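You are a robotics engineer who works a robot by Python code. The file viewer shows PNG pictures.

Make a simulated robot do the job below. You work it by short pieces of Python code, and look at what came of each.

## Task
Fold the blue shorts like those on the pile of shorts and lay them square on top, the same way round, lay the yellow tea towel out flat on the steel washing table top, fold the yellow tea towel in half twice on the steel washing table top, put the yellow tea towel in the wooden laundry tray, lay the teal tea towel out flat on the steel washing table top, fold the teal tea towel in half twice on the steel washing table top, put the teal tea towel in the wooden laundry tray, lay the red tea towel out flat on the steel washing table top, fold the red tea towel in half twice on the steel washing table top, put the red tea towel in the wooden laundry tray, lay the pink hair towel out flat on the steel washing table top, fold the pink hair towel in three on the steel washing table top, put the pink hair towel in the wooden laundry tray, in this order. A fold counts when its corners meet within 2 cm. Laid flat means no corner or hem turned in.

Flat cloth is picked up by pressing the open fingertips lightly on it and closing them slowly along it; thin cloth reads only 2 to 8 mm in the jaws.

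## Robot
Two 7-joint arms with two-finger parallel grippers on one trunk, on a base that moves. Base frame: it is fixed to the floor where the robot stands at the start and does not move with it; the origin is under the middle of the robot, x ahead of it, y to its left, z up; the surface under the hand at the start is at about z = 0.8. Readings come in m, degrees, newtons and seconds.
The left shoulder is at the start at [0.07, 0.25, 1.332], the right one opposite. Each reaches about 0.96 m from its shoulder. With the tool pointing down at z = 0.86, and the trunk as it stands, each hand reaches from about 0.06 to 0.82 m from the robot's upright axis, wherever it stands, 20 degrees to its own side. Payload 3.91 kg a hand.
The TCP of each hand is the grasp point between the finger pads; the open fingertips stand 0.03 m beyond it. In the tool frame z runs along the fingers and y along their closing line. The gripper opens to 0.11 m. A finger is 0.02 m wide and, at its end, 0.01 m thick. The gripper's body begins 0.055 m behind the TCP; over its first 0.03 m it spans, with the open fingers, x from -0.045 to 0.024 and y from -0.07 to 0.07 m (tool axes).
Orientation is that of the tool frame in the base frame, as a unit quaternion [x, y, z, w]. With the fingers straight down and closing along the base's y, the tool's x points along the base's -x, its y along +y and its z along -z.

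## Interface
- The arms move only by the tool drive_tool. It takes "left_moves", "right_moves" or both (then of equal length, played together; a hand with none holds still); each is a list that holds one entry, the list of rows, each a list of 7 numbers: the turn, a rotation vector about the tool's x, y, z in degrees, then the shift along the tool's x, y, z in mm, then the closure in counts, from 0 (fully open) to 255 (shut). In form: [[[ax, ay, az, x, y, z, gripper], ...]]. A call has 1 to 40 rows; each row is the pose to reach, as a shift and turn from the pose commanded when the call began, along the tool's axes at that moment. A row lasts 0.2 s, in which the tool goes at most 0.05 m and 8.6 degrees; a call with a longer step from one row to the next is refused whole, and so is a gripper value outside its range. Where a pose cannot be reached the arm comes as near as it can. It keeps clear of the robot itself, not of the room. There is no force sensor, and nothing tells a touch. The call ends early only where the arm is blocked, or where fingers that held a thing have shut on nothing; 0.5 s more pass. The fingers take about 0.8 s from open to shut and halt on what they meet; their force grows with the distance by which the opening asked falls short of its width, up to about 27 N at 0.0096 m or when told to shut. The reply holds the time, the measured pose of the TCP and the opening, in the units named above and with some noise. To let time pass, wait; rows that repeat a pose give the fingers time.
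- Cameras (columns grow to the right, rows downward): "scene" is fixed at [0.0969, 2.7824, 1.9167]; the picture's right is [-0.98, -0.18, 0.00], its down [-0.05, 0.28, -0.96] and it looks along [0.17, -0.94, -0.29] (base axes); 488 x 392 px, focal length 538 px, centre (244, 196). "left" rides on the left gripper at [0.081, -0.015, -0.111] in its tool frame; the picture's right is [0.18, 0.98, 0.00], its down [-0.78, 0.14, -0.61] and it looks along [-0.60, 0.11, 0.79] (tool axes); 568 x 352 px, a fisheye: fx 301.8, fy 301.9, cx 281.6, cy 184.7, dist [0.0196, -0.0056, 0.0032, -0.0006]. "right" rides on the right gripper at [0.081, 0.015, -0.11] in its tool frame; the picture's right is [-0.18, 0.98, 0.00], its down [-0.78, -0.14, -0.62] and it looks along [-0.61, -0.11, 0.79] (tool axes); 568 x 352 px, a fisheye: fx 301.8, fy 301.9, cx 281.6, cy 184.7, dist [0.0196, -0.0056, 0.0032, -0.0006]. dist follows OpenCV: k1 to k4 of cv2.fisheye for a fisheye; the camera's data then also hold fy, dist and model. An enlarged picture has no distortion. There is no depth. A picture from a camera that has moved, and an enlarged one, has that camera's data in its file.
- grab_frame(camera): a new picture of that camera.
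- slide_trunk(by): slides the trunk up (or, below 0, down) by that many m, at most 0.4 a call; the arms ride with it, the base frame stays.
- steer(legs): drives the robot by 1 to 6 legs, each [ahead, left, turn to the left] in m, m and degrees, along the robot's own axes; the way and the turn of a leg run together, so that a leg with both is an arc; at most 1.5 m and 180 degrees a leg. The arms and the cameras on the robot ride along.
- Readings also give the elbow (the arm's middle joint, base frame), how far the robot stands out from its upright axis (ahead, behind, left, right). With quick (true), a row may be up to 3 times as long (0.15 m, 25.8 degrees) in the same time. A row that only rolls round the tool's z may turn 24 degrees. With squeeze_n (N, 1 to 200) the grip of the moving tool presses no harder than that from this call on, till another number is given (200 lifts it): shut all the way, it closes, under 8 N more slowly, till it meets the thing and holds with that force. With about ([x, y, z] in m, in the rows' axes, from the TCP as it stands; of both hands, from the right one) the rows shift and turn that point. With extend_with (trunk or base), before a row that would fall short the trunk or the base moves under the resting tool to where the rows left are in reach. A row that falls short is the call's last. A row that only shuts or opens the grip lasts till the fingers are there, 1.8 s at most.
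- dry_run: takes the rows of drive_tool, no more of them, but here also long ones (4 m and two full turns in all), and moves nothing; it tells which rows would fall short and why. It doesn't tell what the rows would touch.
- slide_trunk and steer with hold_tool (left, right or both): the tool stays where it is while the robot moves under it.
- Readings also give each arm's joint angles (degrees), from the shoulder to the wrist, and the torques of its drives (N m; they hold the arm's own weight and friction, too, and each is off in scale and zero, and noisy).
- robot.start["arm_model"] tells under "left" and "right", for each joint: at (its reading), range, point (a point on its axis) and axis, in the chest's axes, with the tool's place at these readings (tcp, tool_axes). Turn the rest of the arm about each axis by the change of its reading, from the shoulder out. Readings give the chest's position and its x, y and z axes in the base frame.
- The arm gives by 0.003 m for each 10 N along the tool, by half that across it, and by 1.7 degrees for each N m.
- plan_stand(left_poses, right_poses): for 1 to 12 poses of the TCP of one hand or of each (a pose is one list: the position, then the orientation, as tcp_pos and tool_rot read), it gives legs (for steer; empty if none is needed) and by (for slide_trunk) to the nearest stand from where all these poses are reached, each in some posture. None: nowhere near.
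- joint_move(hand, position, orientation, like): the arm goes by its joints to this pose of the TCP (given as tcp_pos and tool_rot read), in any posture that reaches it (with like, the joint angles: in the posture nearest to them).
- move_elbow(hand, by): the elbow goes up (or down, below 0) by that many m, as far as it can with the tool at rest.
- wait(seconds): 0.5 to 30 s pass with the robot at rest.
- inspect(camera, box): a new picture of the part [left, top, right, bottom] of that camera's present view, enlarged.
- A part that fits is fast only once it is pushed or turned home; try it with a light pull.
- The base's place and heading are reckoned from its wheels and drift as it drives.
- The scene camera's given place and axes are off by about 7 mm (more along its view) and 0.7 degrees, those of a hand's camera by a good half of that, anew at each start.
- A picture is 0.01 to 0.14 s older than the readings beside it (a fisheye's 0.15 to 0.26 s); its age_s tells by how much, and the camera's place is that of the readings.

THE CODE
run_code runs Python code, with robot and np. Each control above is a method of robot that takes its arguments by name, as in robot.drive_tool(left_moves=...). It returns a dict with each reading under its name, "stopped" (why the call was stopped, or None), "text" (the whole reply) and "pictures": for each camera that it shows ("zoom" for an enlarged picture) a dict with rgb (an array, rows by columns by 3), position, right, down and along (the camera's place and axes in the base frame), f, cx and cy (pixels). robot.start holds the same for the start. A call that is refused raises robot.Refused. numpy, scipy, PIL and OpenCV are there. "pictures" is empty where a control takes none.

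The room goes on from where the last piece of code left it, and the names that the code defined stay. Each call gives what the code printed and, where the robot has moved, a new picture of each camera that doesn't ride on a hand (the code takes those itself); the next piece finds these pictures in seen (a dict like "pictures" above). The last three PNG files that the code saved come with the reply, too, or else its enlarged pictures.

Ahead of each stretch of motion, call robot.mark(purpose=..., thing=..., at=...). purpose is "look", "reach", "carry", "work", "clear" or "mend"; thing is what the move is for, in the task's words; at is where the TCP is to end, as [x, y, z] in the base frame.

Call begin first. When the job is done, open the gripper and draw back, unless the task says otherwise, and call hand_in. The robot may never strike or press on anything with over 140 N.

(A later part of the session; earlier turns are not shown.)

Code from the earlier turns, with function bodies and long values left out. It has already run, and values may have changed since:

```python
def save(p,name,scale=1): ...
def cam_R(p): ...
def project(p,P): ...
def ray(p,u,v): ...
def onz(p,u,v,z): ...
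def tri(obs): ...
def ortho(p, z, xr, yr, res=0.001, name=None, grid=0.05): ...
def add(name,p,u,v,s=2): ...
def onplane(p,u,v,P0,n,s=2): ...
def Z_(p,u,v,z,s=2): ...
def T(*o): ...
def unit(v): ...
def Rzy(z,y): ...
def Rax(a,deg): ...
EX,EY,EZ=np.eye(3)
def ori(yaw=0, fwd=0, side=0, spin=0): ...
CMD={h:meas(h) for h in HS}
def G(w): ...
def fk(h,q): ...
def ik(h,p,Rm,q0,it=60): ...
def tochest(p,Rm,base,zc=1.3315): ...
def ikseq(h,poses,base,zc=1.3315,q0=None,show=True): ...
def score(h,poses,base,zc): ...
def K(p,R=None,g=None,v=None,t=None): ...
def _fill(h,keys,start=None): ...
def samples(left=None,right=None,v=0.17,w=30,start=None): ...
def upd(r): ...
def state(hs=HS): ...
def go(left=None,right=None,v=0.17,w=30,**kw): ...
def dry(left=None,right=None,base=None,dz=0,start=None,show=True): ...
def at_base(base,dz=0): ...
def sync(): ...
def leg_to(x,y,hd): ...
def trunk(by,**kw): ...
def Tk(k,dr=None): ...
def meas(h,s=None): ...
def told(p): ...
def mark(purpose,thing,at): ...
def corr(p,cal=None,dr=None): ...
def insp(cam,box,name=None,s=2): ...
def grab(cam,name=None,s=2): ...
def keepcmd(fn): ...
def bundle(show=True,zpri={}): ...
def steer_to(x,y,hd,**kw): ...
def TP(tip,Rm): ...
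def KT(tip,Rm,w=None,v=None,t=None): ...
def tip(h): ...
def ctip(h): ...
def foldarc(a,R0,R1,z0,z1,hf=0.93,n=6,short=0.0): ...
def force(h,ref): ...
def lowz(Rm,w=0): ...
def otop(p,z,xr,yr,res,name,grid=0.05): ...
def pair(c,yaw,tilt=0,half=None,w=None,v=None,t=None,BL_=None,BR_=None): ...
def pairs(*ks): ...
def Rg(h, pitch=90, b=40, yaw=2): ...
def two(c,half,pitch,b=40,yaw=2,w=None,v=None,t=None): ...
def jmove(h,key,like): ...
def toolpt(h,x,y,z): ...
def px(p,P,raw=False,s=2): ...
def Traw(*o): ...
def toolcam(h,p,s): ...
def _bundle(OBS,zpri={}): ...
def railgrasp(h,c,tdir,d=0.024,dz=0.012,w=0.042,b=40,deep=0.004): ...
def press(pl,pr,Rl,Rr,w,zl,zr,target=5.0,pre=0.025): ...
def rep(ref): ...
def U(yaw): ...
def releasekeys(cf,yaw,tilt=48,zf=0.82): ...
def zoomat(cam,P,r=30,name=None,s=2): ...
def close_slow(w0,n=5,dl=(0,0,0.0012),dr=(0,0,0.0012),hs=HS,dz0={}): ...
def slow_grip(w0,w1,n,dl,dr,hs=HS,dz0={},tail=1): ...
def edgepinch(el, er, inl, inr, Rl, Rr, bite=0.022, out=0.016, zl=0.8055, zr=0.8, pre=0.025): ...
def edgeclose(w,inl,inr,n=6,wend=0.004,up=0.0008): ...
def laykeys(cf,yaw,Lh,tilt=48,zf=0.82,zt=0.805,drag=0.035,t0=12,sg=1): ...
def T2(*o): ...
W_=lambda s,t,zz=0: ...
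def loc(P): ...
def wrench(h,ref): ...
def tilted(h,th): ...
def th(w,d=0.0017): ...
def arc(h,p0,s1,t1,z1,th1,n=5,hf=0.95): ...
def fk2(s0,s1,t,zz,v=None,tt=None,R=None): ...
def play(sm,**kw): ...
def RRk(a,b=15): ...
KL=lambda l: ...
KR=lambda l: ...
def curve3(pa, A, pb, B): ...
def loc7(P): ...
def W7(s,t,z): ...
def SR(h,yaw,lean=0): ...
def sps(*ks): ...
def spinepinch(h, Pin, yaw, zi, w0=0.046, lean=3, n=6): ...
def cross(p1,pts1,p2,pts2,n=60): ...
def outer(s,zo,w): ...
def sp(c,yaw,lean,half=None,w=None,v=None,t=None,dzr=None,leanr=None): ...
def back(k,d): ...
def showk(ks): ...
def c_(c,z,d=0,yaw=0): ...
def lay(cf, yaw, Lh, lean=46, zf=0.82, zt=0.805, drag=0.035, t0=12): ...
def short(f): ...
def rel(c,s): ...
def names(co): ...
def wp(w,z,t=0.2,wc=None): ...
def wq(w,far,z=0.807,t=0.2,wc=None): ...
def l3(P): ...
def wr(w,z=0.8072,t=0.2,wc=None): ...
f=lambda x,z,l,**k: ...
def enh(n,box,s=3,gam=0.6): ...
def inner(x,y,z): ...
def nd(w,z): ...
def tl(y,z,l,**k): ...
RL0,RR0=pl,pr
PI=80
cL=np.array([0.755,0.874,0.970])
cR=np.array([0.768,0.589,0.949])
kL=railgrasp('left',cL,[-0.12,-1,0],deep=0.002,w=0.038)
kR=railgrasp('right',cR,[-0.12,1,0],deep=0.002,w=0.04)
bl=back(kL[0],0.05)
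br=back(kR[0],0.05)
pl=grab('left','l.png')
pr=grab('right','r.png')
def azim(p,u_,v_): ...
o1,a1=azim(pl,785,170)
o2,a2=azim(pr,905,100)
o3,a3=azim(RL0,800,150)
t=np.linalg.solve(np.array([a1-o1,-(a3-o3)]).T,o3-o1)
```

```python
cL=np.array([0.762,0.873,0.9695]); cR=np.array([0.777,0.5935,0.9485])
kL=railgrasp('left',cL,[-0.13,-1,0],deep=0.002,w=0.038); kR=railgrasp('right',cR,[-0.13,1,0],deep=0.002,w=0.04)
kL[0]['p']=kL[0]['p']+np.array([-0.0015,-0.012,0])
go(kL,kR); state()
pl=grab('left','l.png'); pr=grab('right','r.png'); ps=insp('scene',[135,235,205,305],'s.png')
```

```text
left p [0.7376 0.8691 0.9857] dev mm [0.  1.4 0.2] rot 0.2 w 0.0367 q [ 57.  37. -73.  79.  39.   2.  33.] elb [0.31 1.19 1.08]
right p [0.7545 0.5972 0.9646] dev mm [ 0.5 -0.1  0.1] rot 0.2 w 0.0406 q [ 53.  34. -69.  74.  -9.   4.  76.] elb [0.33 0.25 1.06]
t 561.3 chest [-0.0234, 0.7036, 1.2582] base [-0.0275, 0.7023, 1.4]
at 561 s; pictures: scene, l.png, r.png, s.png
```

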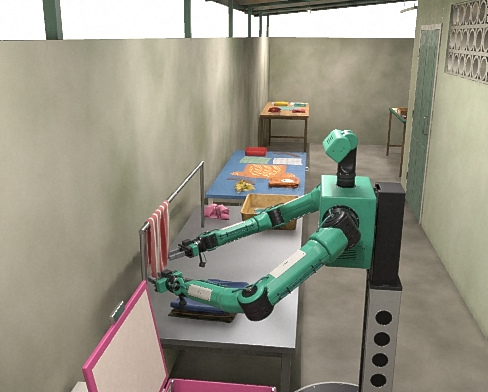

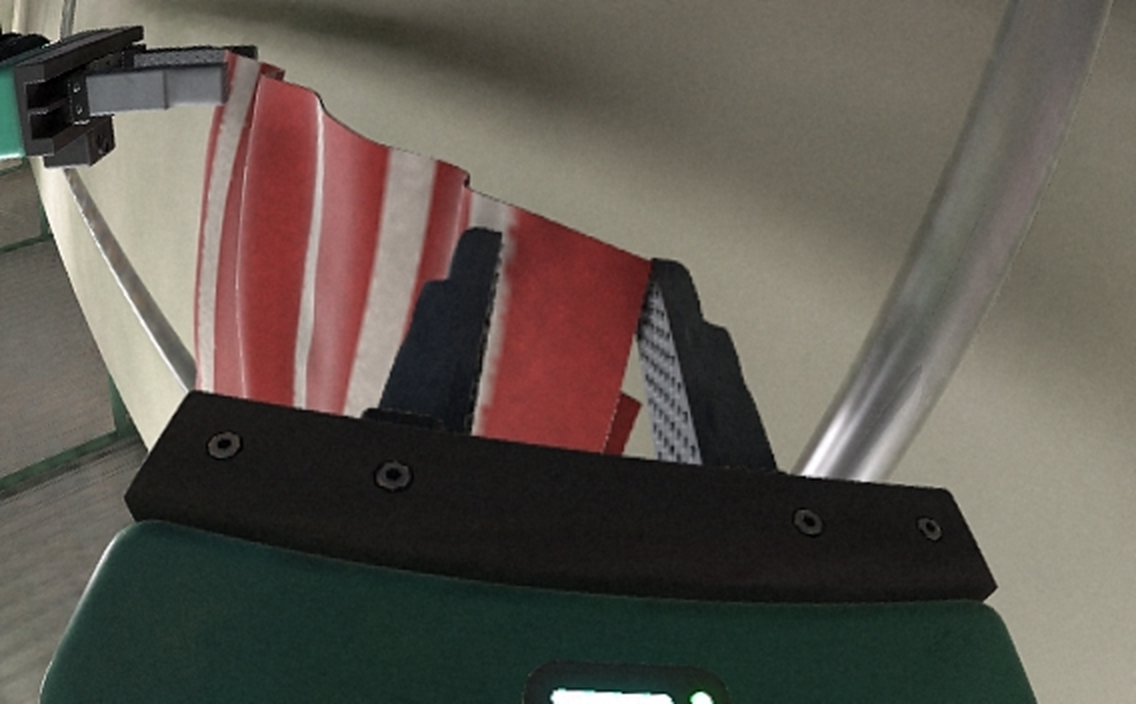

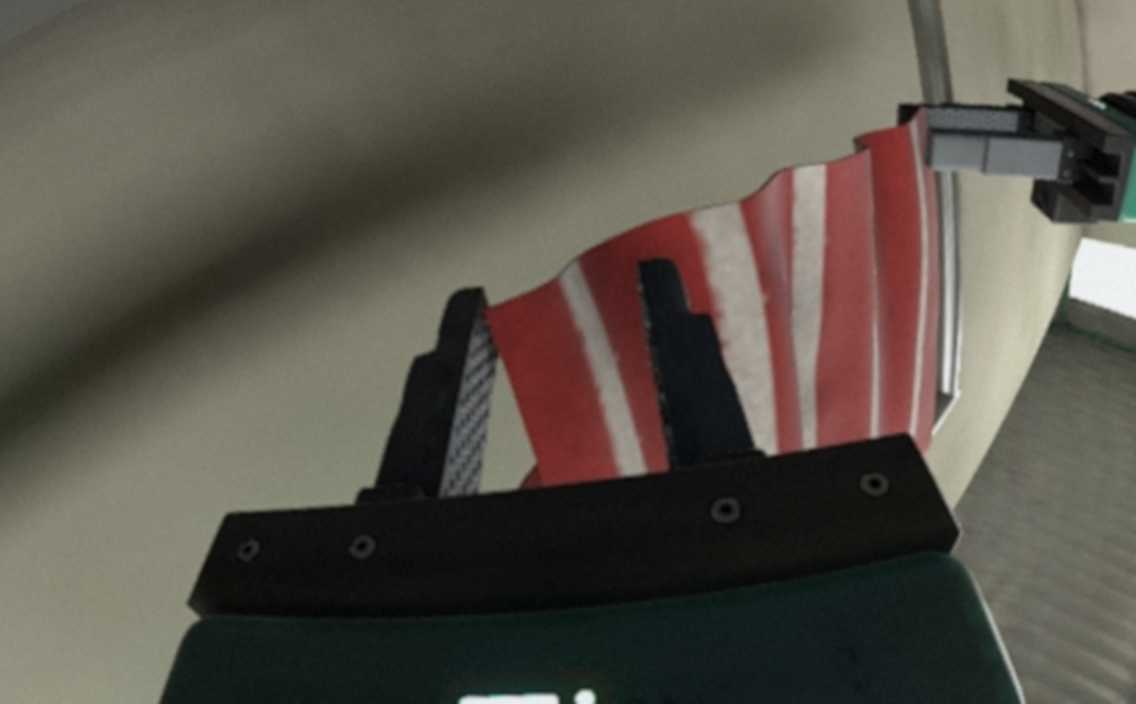

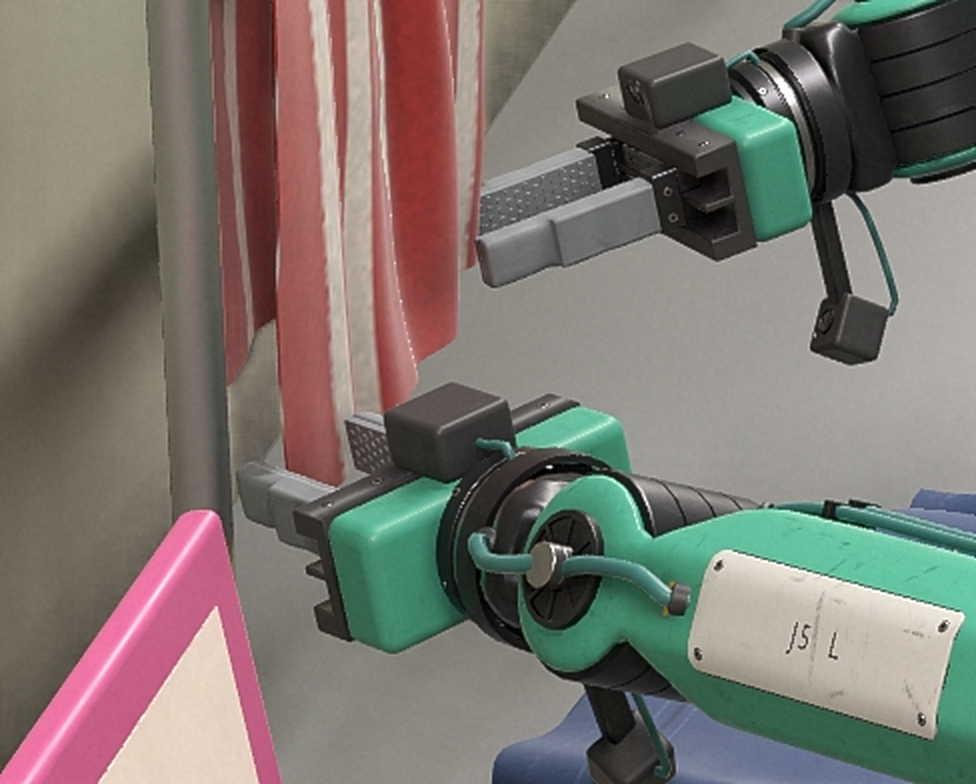

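```python
go([K(CMD['left'][0],CMD['left'][1],255,t=0.2)],[K(CMD['right'][0],CMD['right'][1],255,t=0.2)]); state()
pl=grab('left','l.png'); pr=grab('right','r.png')
```

```text
left p [0.7384 0.8694 0.9856] dev mm [0.8 1.7 0.1] rot 0.3 w 0.0133 q [ 57.  37. -74.  78.  39.   2.  33.] elb [0.31 1.19 1.08]
right p [0.7546 0.5971 0.9644] dev mm [ 0.6 -0.2 -0.1] rot 0.2 w 0.002 q [ 53.  34. -69.  74.  -9.   4.  76.] elb [0.33 0.25 1.06]
t 562.0 chest [-0.0234, 0.7035, 1.2582] base [-0.0275, 0.7023, 1.4]
at 563 s; pictures: scene, l.png, r.png
```

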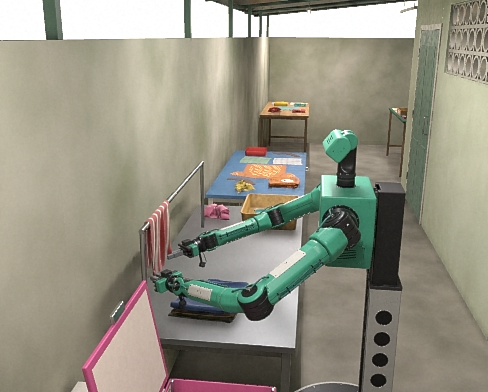

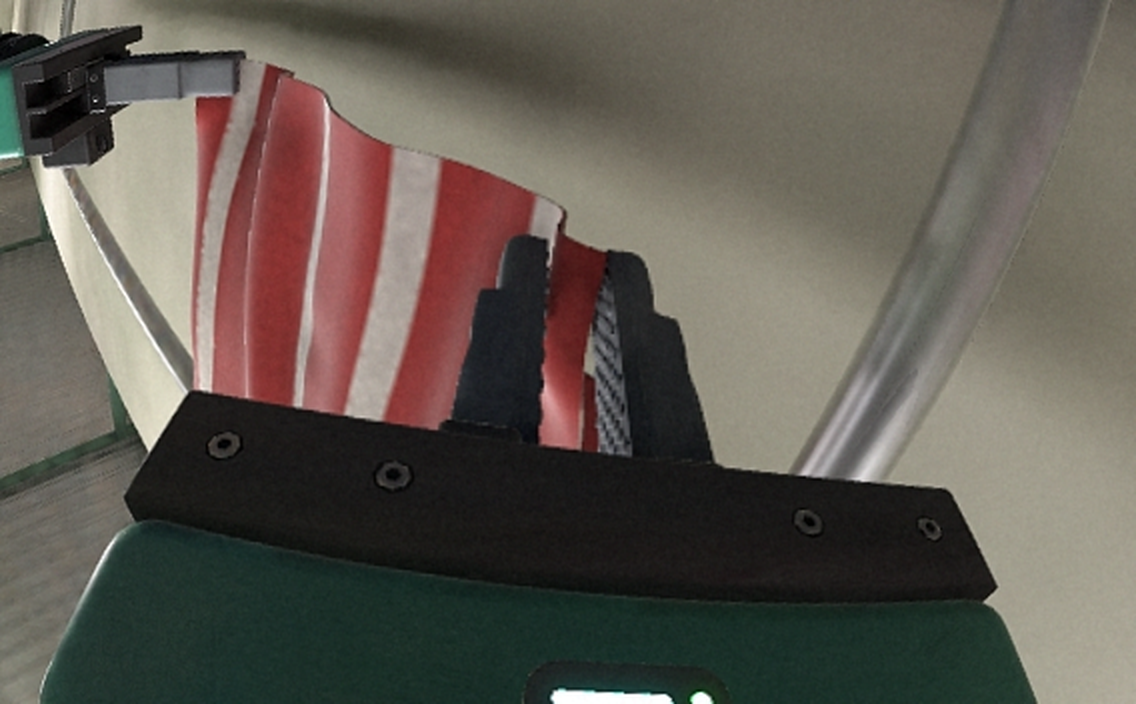

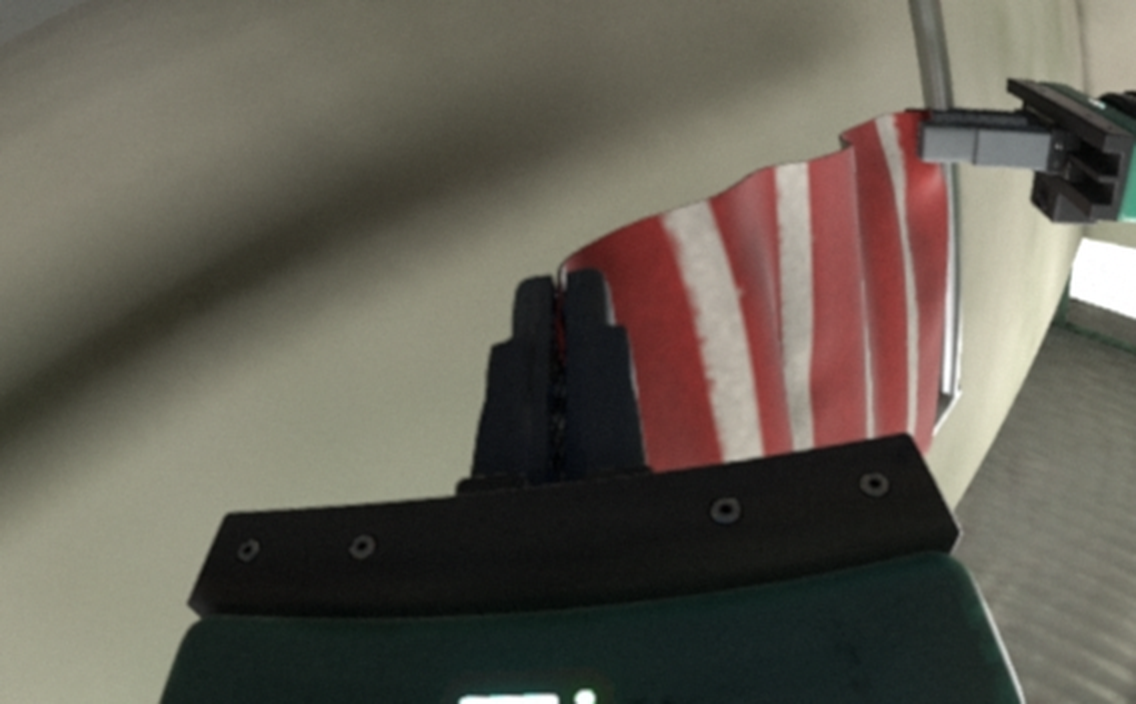

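```python
pz=insp('left',[235,85,345,215],'z.png'); pz2=insp('right',[420,40,520,120],'z2.png'); pl=grab('left','l.png')
r=robot.dry_run(left_moves=[[[0,0,0,0,0,0,255]]]); print(r['text'][:600])
```

```text
every row is in reach
at 563 s; pictures: scene, z.png, z2.png, l.png
```

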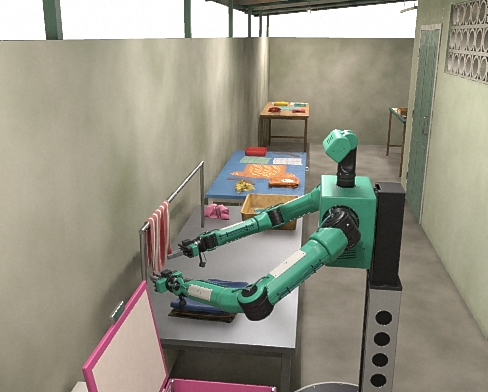

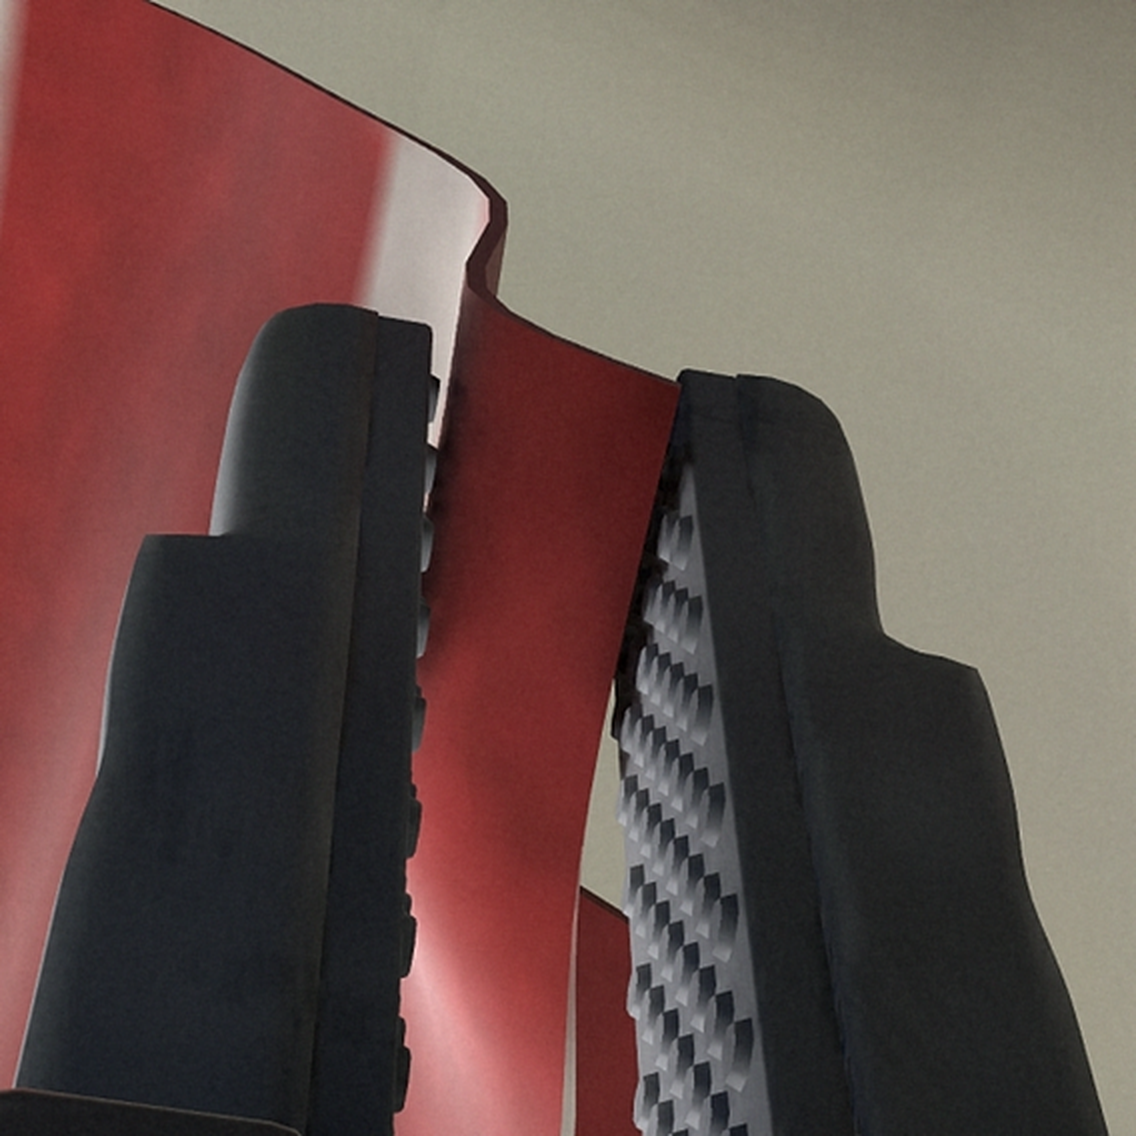

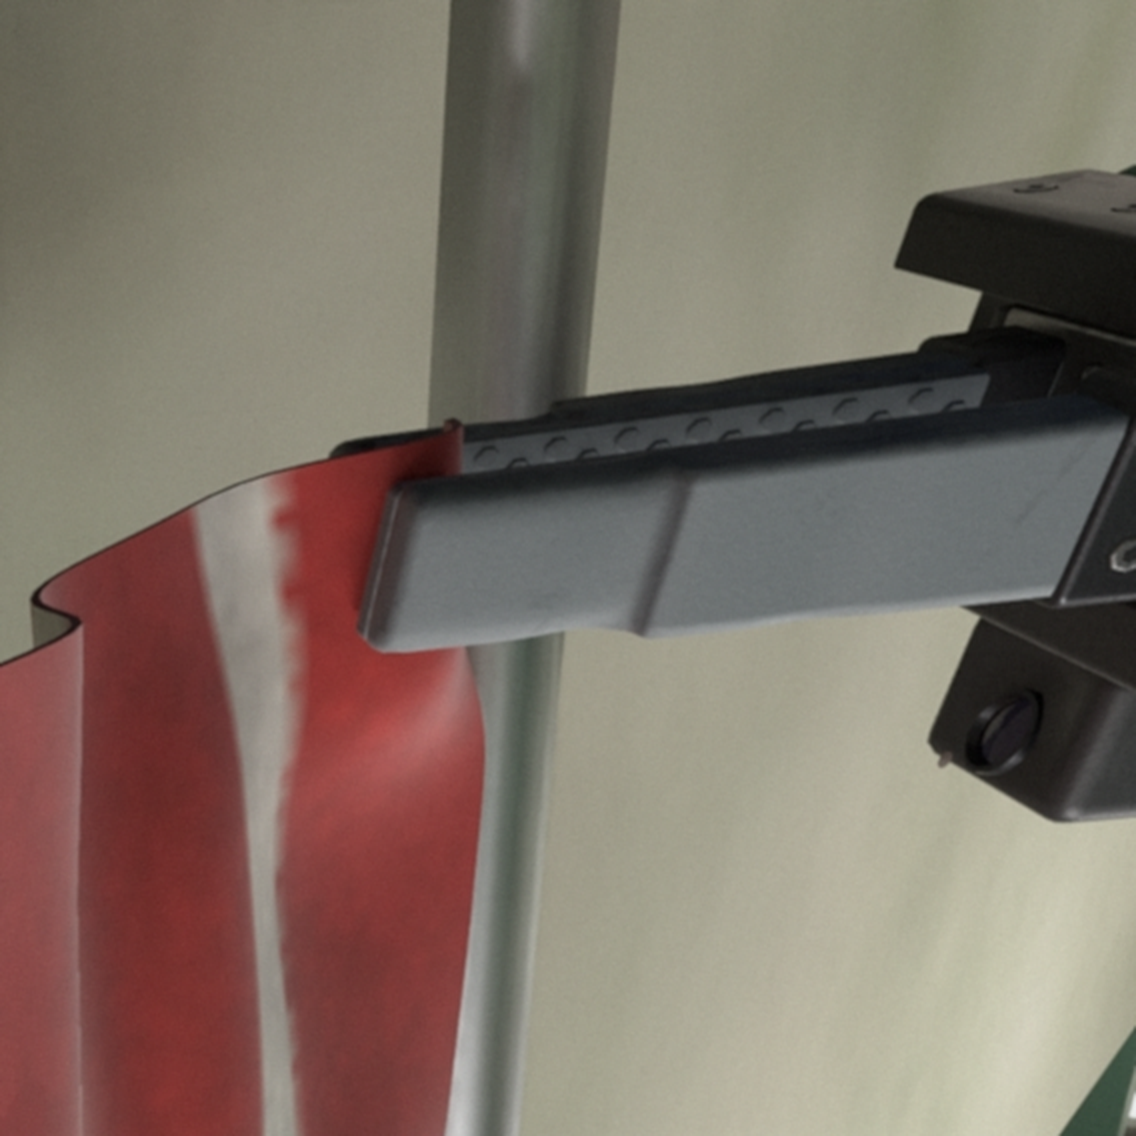

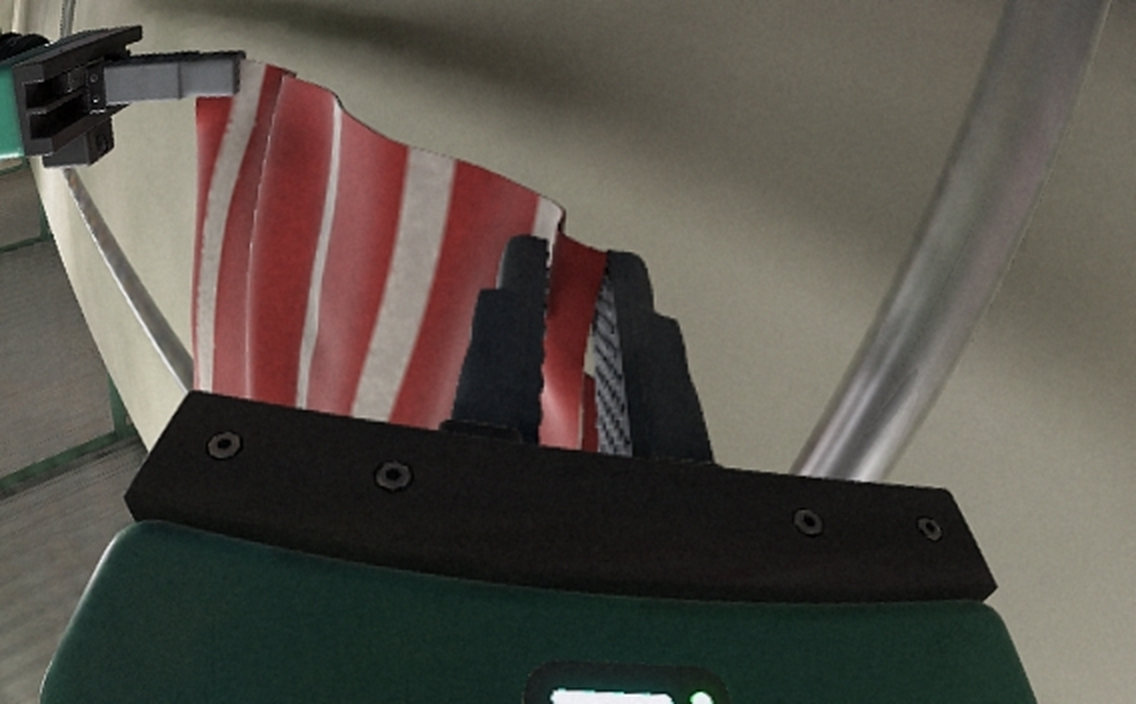

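```python
mark('mend','red tea towel',CMD['left'][0])
t0_=ctip('left'); R50=Rg('left',PI,50); R40=CMD['left'][1]
t1_=t0_+R40[:,1]*0.005
t2_=t1_+np.array([0.005,-0.008,0])
go([KT(t1_,R40,w=0.024,t=0.4),KT(t2_,R50,w=0.024,t=0.6)]); state()
pz=insp('left',[235,85,345,215],'z.png'); pz2=insp('right',[420,40,520,120],'z2.png')
```

```text
left p [0.7489 0.8688 0.9845] dev mm [-0.2  1.3  0.2] rot 0.0 w 0.0246 q [ 71.  36. -97.  70.  38.  21.  48.] elb [0.35 1.18 1.15]
right p [0.7546 0.5972 0.9644] dev mm [ 0.6 -0.1 -0.1] rot 0.2 w 0.002 q [ 53.  34. -69.  75.  -9.   4.  76.] elb [0.33 0.25 1.06]
t 564.3 chest [-0.0234, 0.7036, 1.2582] base [-0.0275, 0.7023, 1.5]
at 564 s; pictures: scene, z.png, z2.png
```

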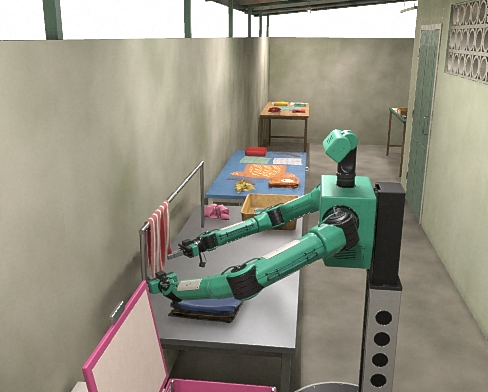

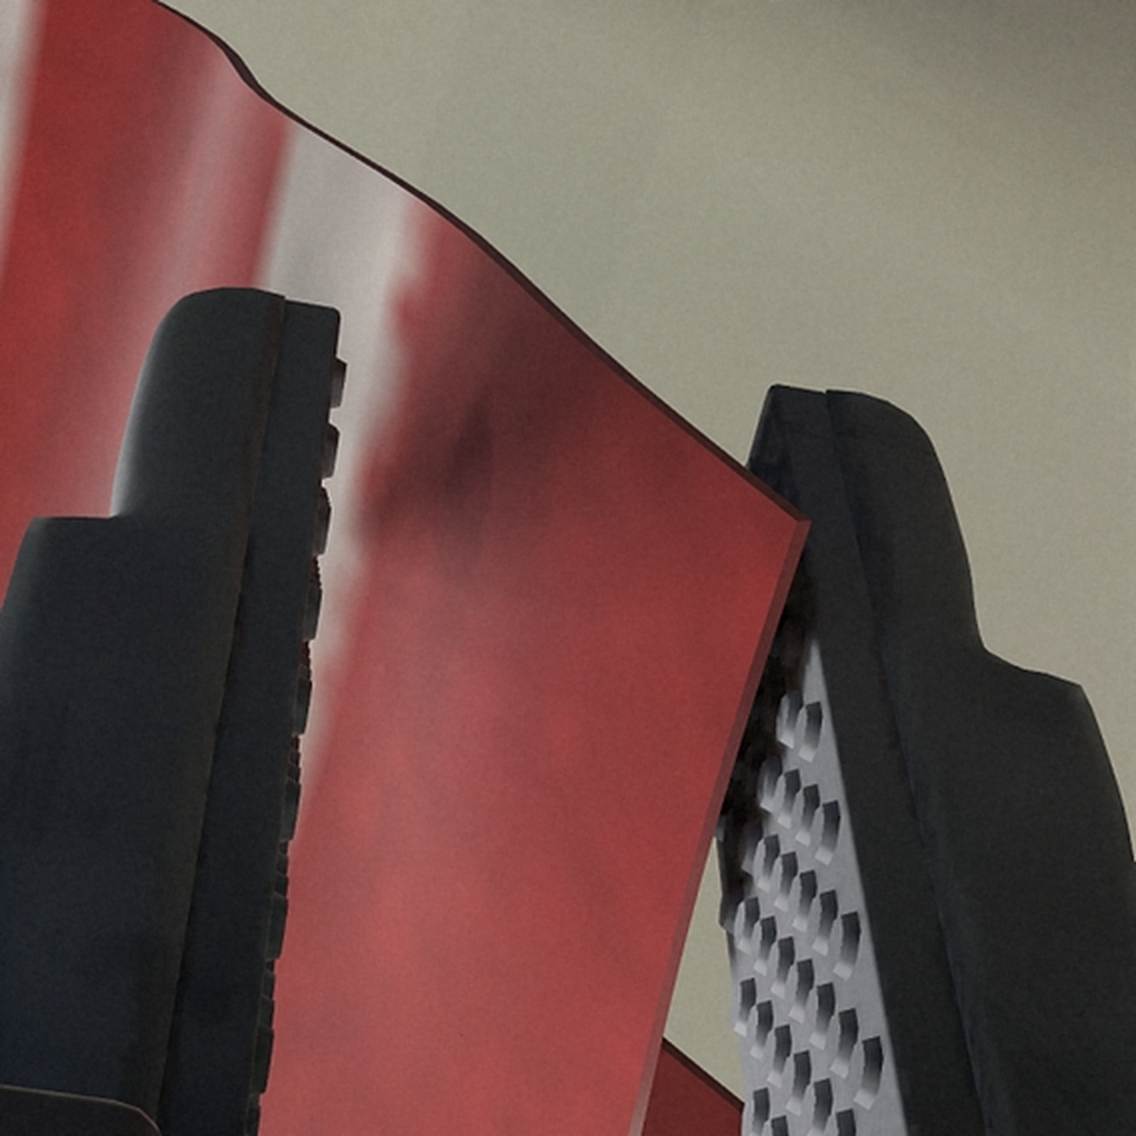

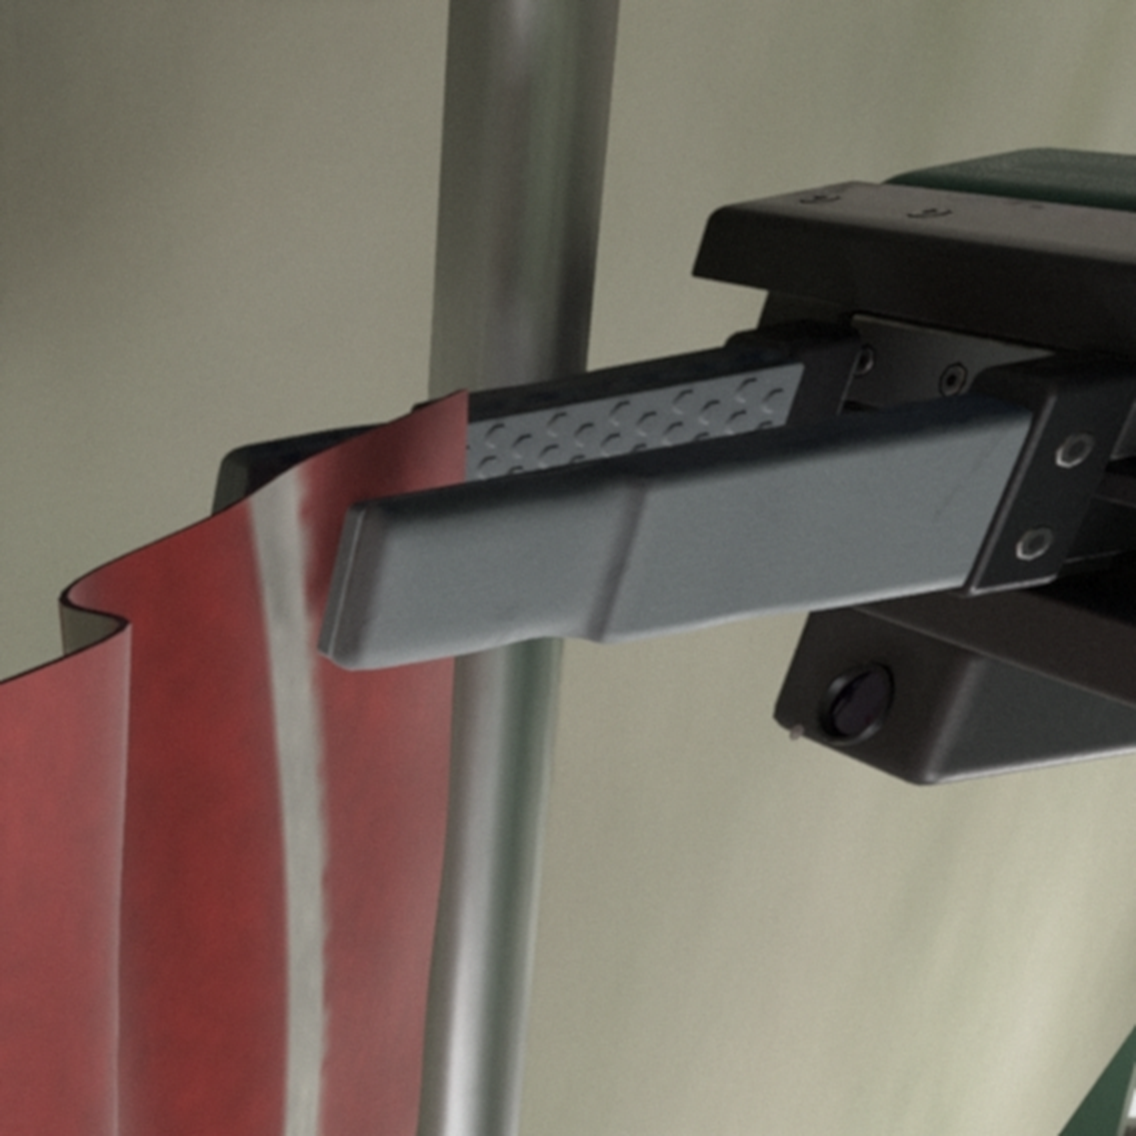

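```python
go([K(CMD['left'][0],CMD['left'][1],255,t=0.2)]); state()
pz=insp('left',[235,85,345,215],'z.png'); pz2=insp('right',[420,40,520,120],'z2.png')
```

```text
left p [0.7493 0.8686 0.9844] dev mm [0.1 1.1 0.1] rot 0.2 w 0.0023 q [ 71.  36. -97.  70.  38.  21.  48.] elb [0.35 1.18 1.15]
right p [0.7546 0.5972 0.9644] dev mm [ 0.6 -0.1 -0.1] rot 0.2 w 0.002 q [ 53.  34. -69.  74.  -9.   4.  76.] elb [0.33 0.25 1.06]
t 569.6 chest [-0.0234, 0.7036, 1.2582] base [-0.0275, 0.7023, 1.4]
at 570 s; pictures: scene, z.png, z2.png
```

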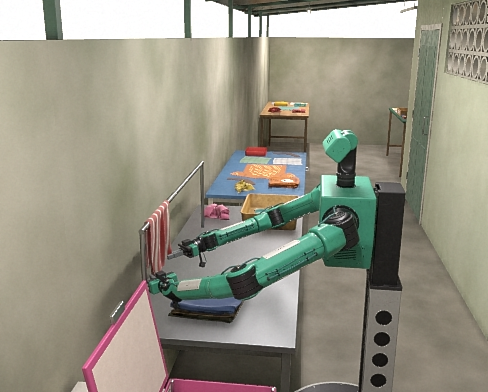

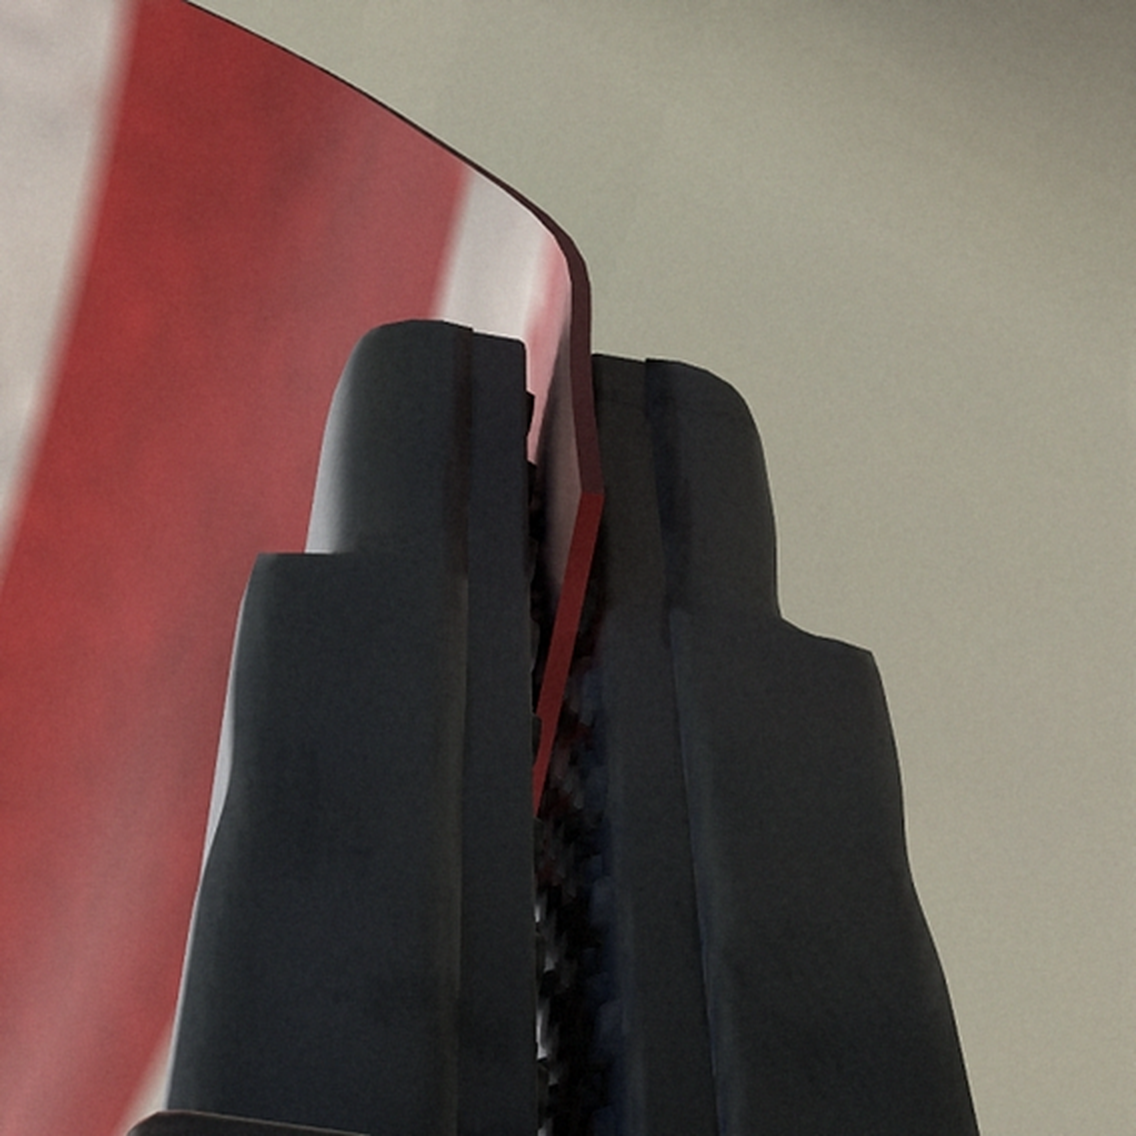

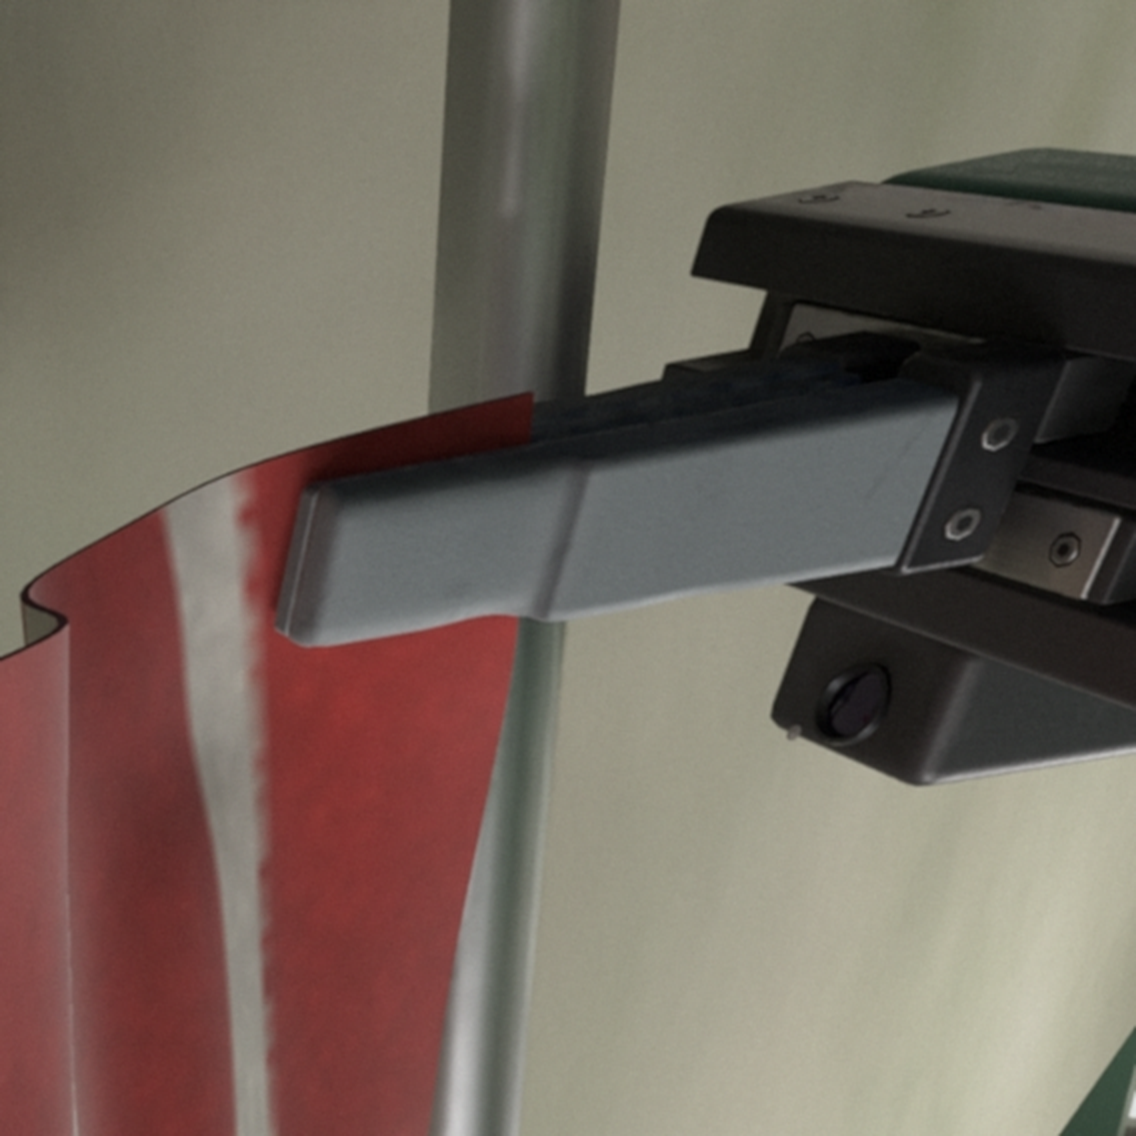

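```python
Yr=0.731
mark('carry','red tea towel',[0.40,0.85,1.42])
ks=[two([0.715,Yr,1.015],0.119,76,46,v=0.1),two([0.595,Yr-0.004,1.15],0.121,55,48),two([0.485,Yr-0.008,1.33],0.121,35,50),two([0.395,Yr-0.011,1.41],0.121,25,50)]
r=dry(*sps(*ks))
if 'every row' in r['text']:
    go(*sps(*ks)); state()
    pl=grab('left','l.png'); pr=grab('right','r.png'); ps=insp('scene',[140,130,300,330],'s.png')
```

```text
20 rows: every row is in reach
left p [0.381  0.8646 1.4278] dev mm [-0.9  1.   0.3] rot 0.1 w 0.0023 q [138.  62. -96. 120. 135. -55.  51.] elb [0.16 1.3  1.41]
right p [0.3916 0.5759 1.4277] dev mm [-0.3  0.   0.2] rot 0.3 w 0.002 q [109.  59. -62. 120. 122. -67.  62.] elb [0.26 0.13 1.34]
t 575.6 chest [-0.0256, 0.7034, 1.2586] base [-0.0275, 0.7023, 1.4]
at 578 s; pictures: scene, l.png, r.png, s.png
```

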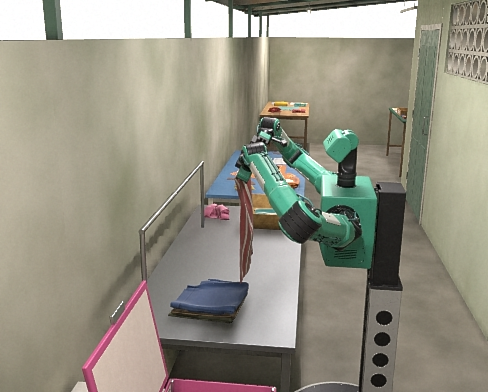

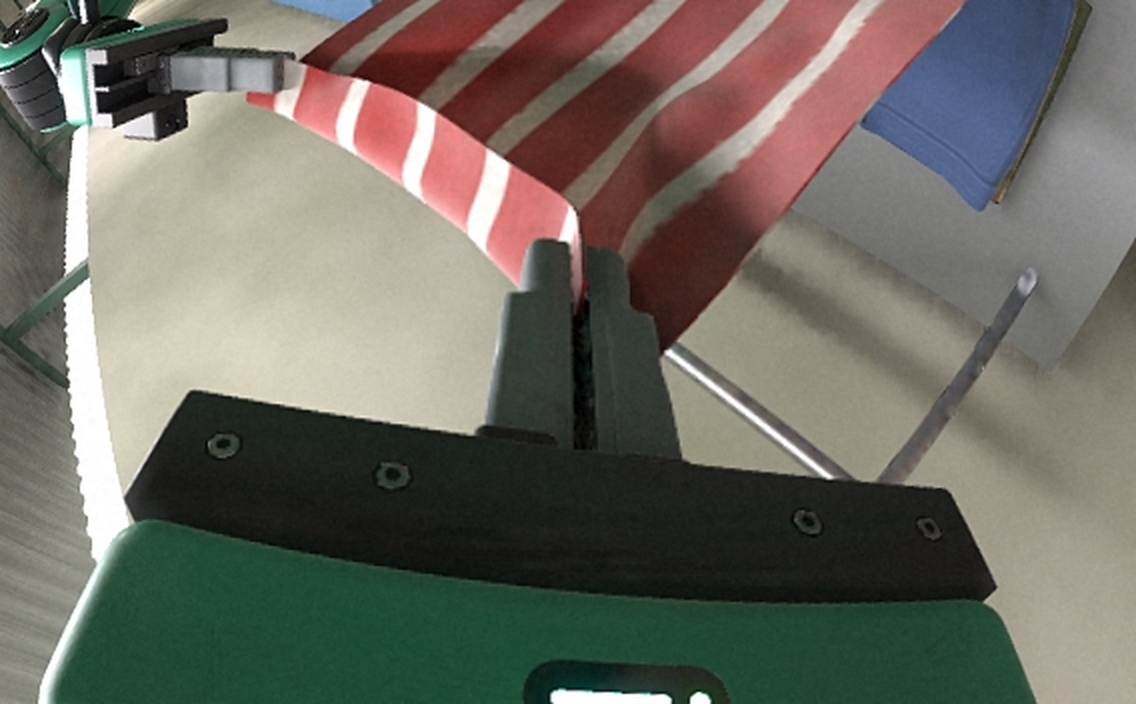

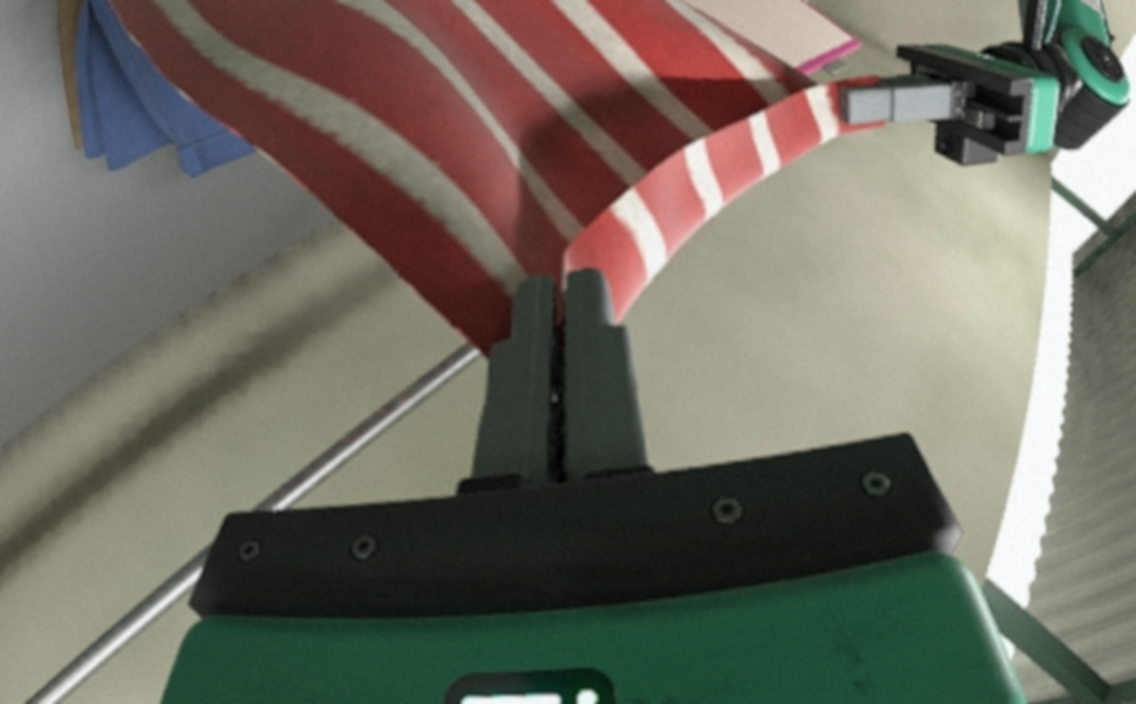

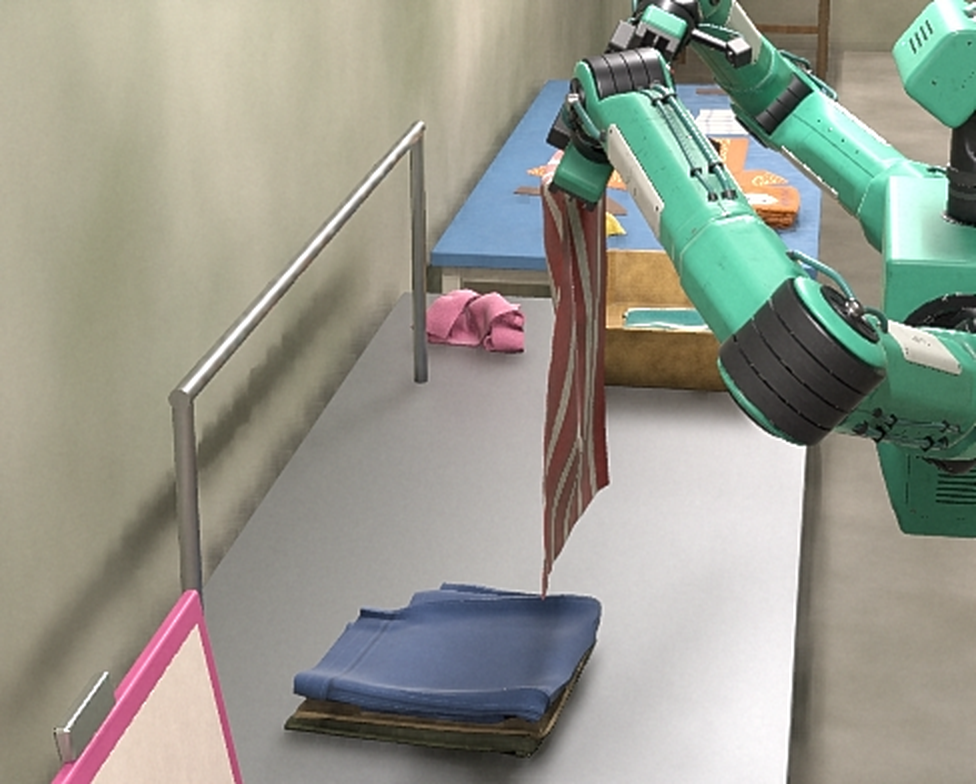

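```python
mark('carry','red tea towel',[0.38,0.34,1.42])
steer_to(-0.028,0.19,2.0); state()
pl=grab('left','l.png'); pr=grab('right','r.png'); ps=insp('scene',[140,130,300,330],'s.png')
```

```text
left p [0.3965 0.3536 1.4271] dev mm [0. 0. 0.] rot 0.0 w 0.0023 q [138.  62. -96. 121. 135. -55.  51.] elb [0.18 0.79 1.41]
right p [0.4085 0.0648 1.4274] dev mm [0. 0. 0.] rot 0.0 w 0.002 q [109.  59. -62. 120. 122. -67.  62.] elb [ 0.28 -0.38  1.34]
t 582.2 chest [-0.0136, 0.1909, 1.2586] base [-0.0129, 0.1907, 1.6]
at 583 s; pictures: scene, l.png, r.png, s.png
```

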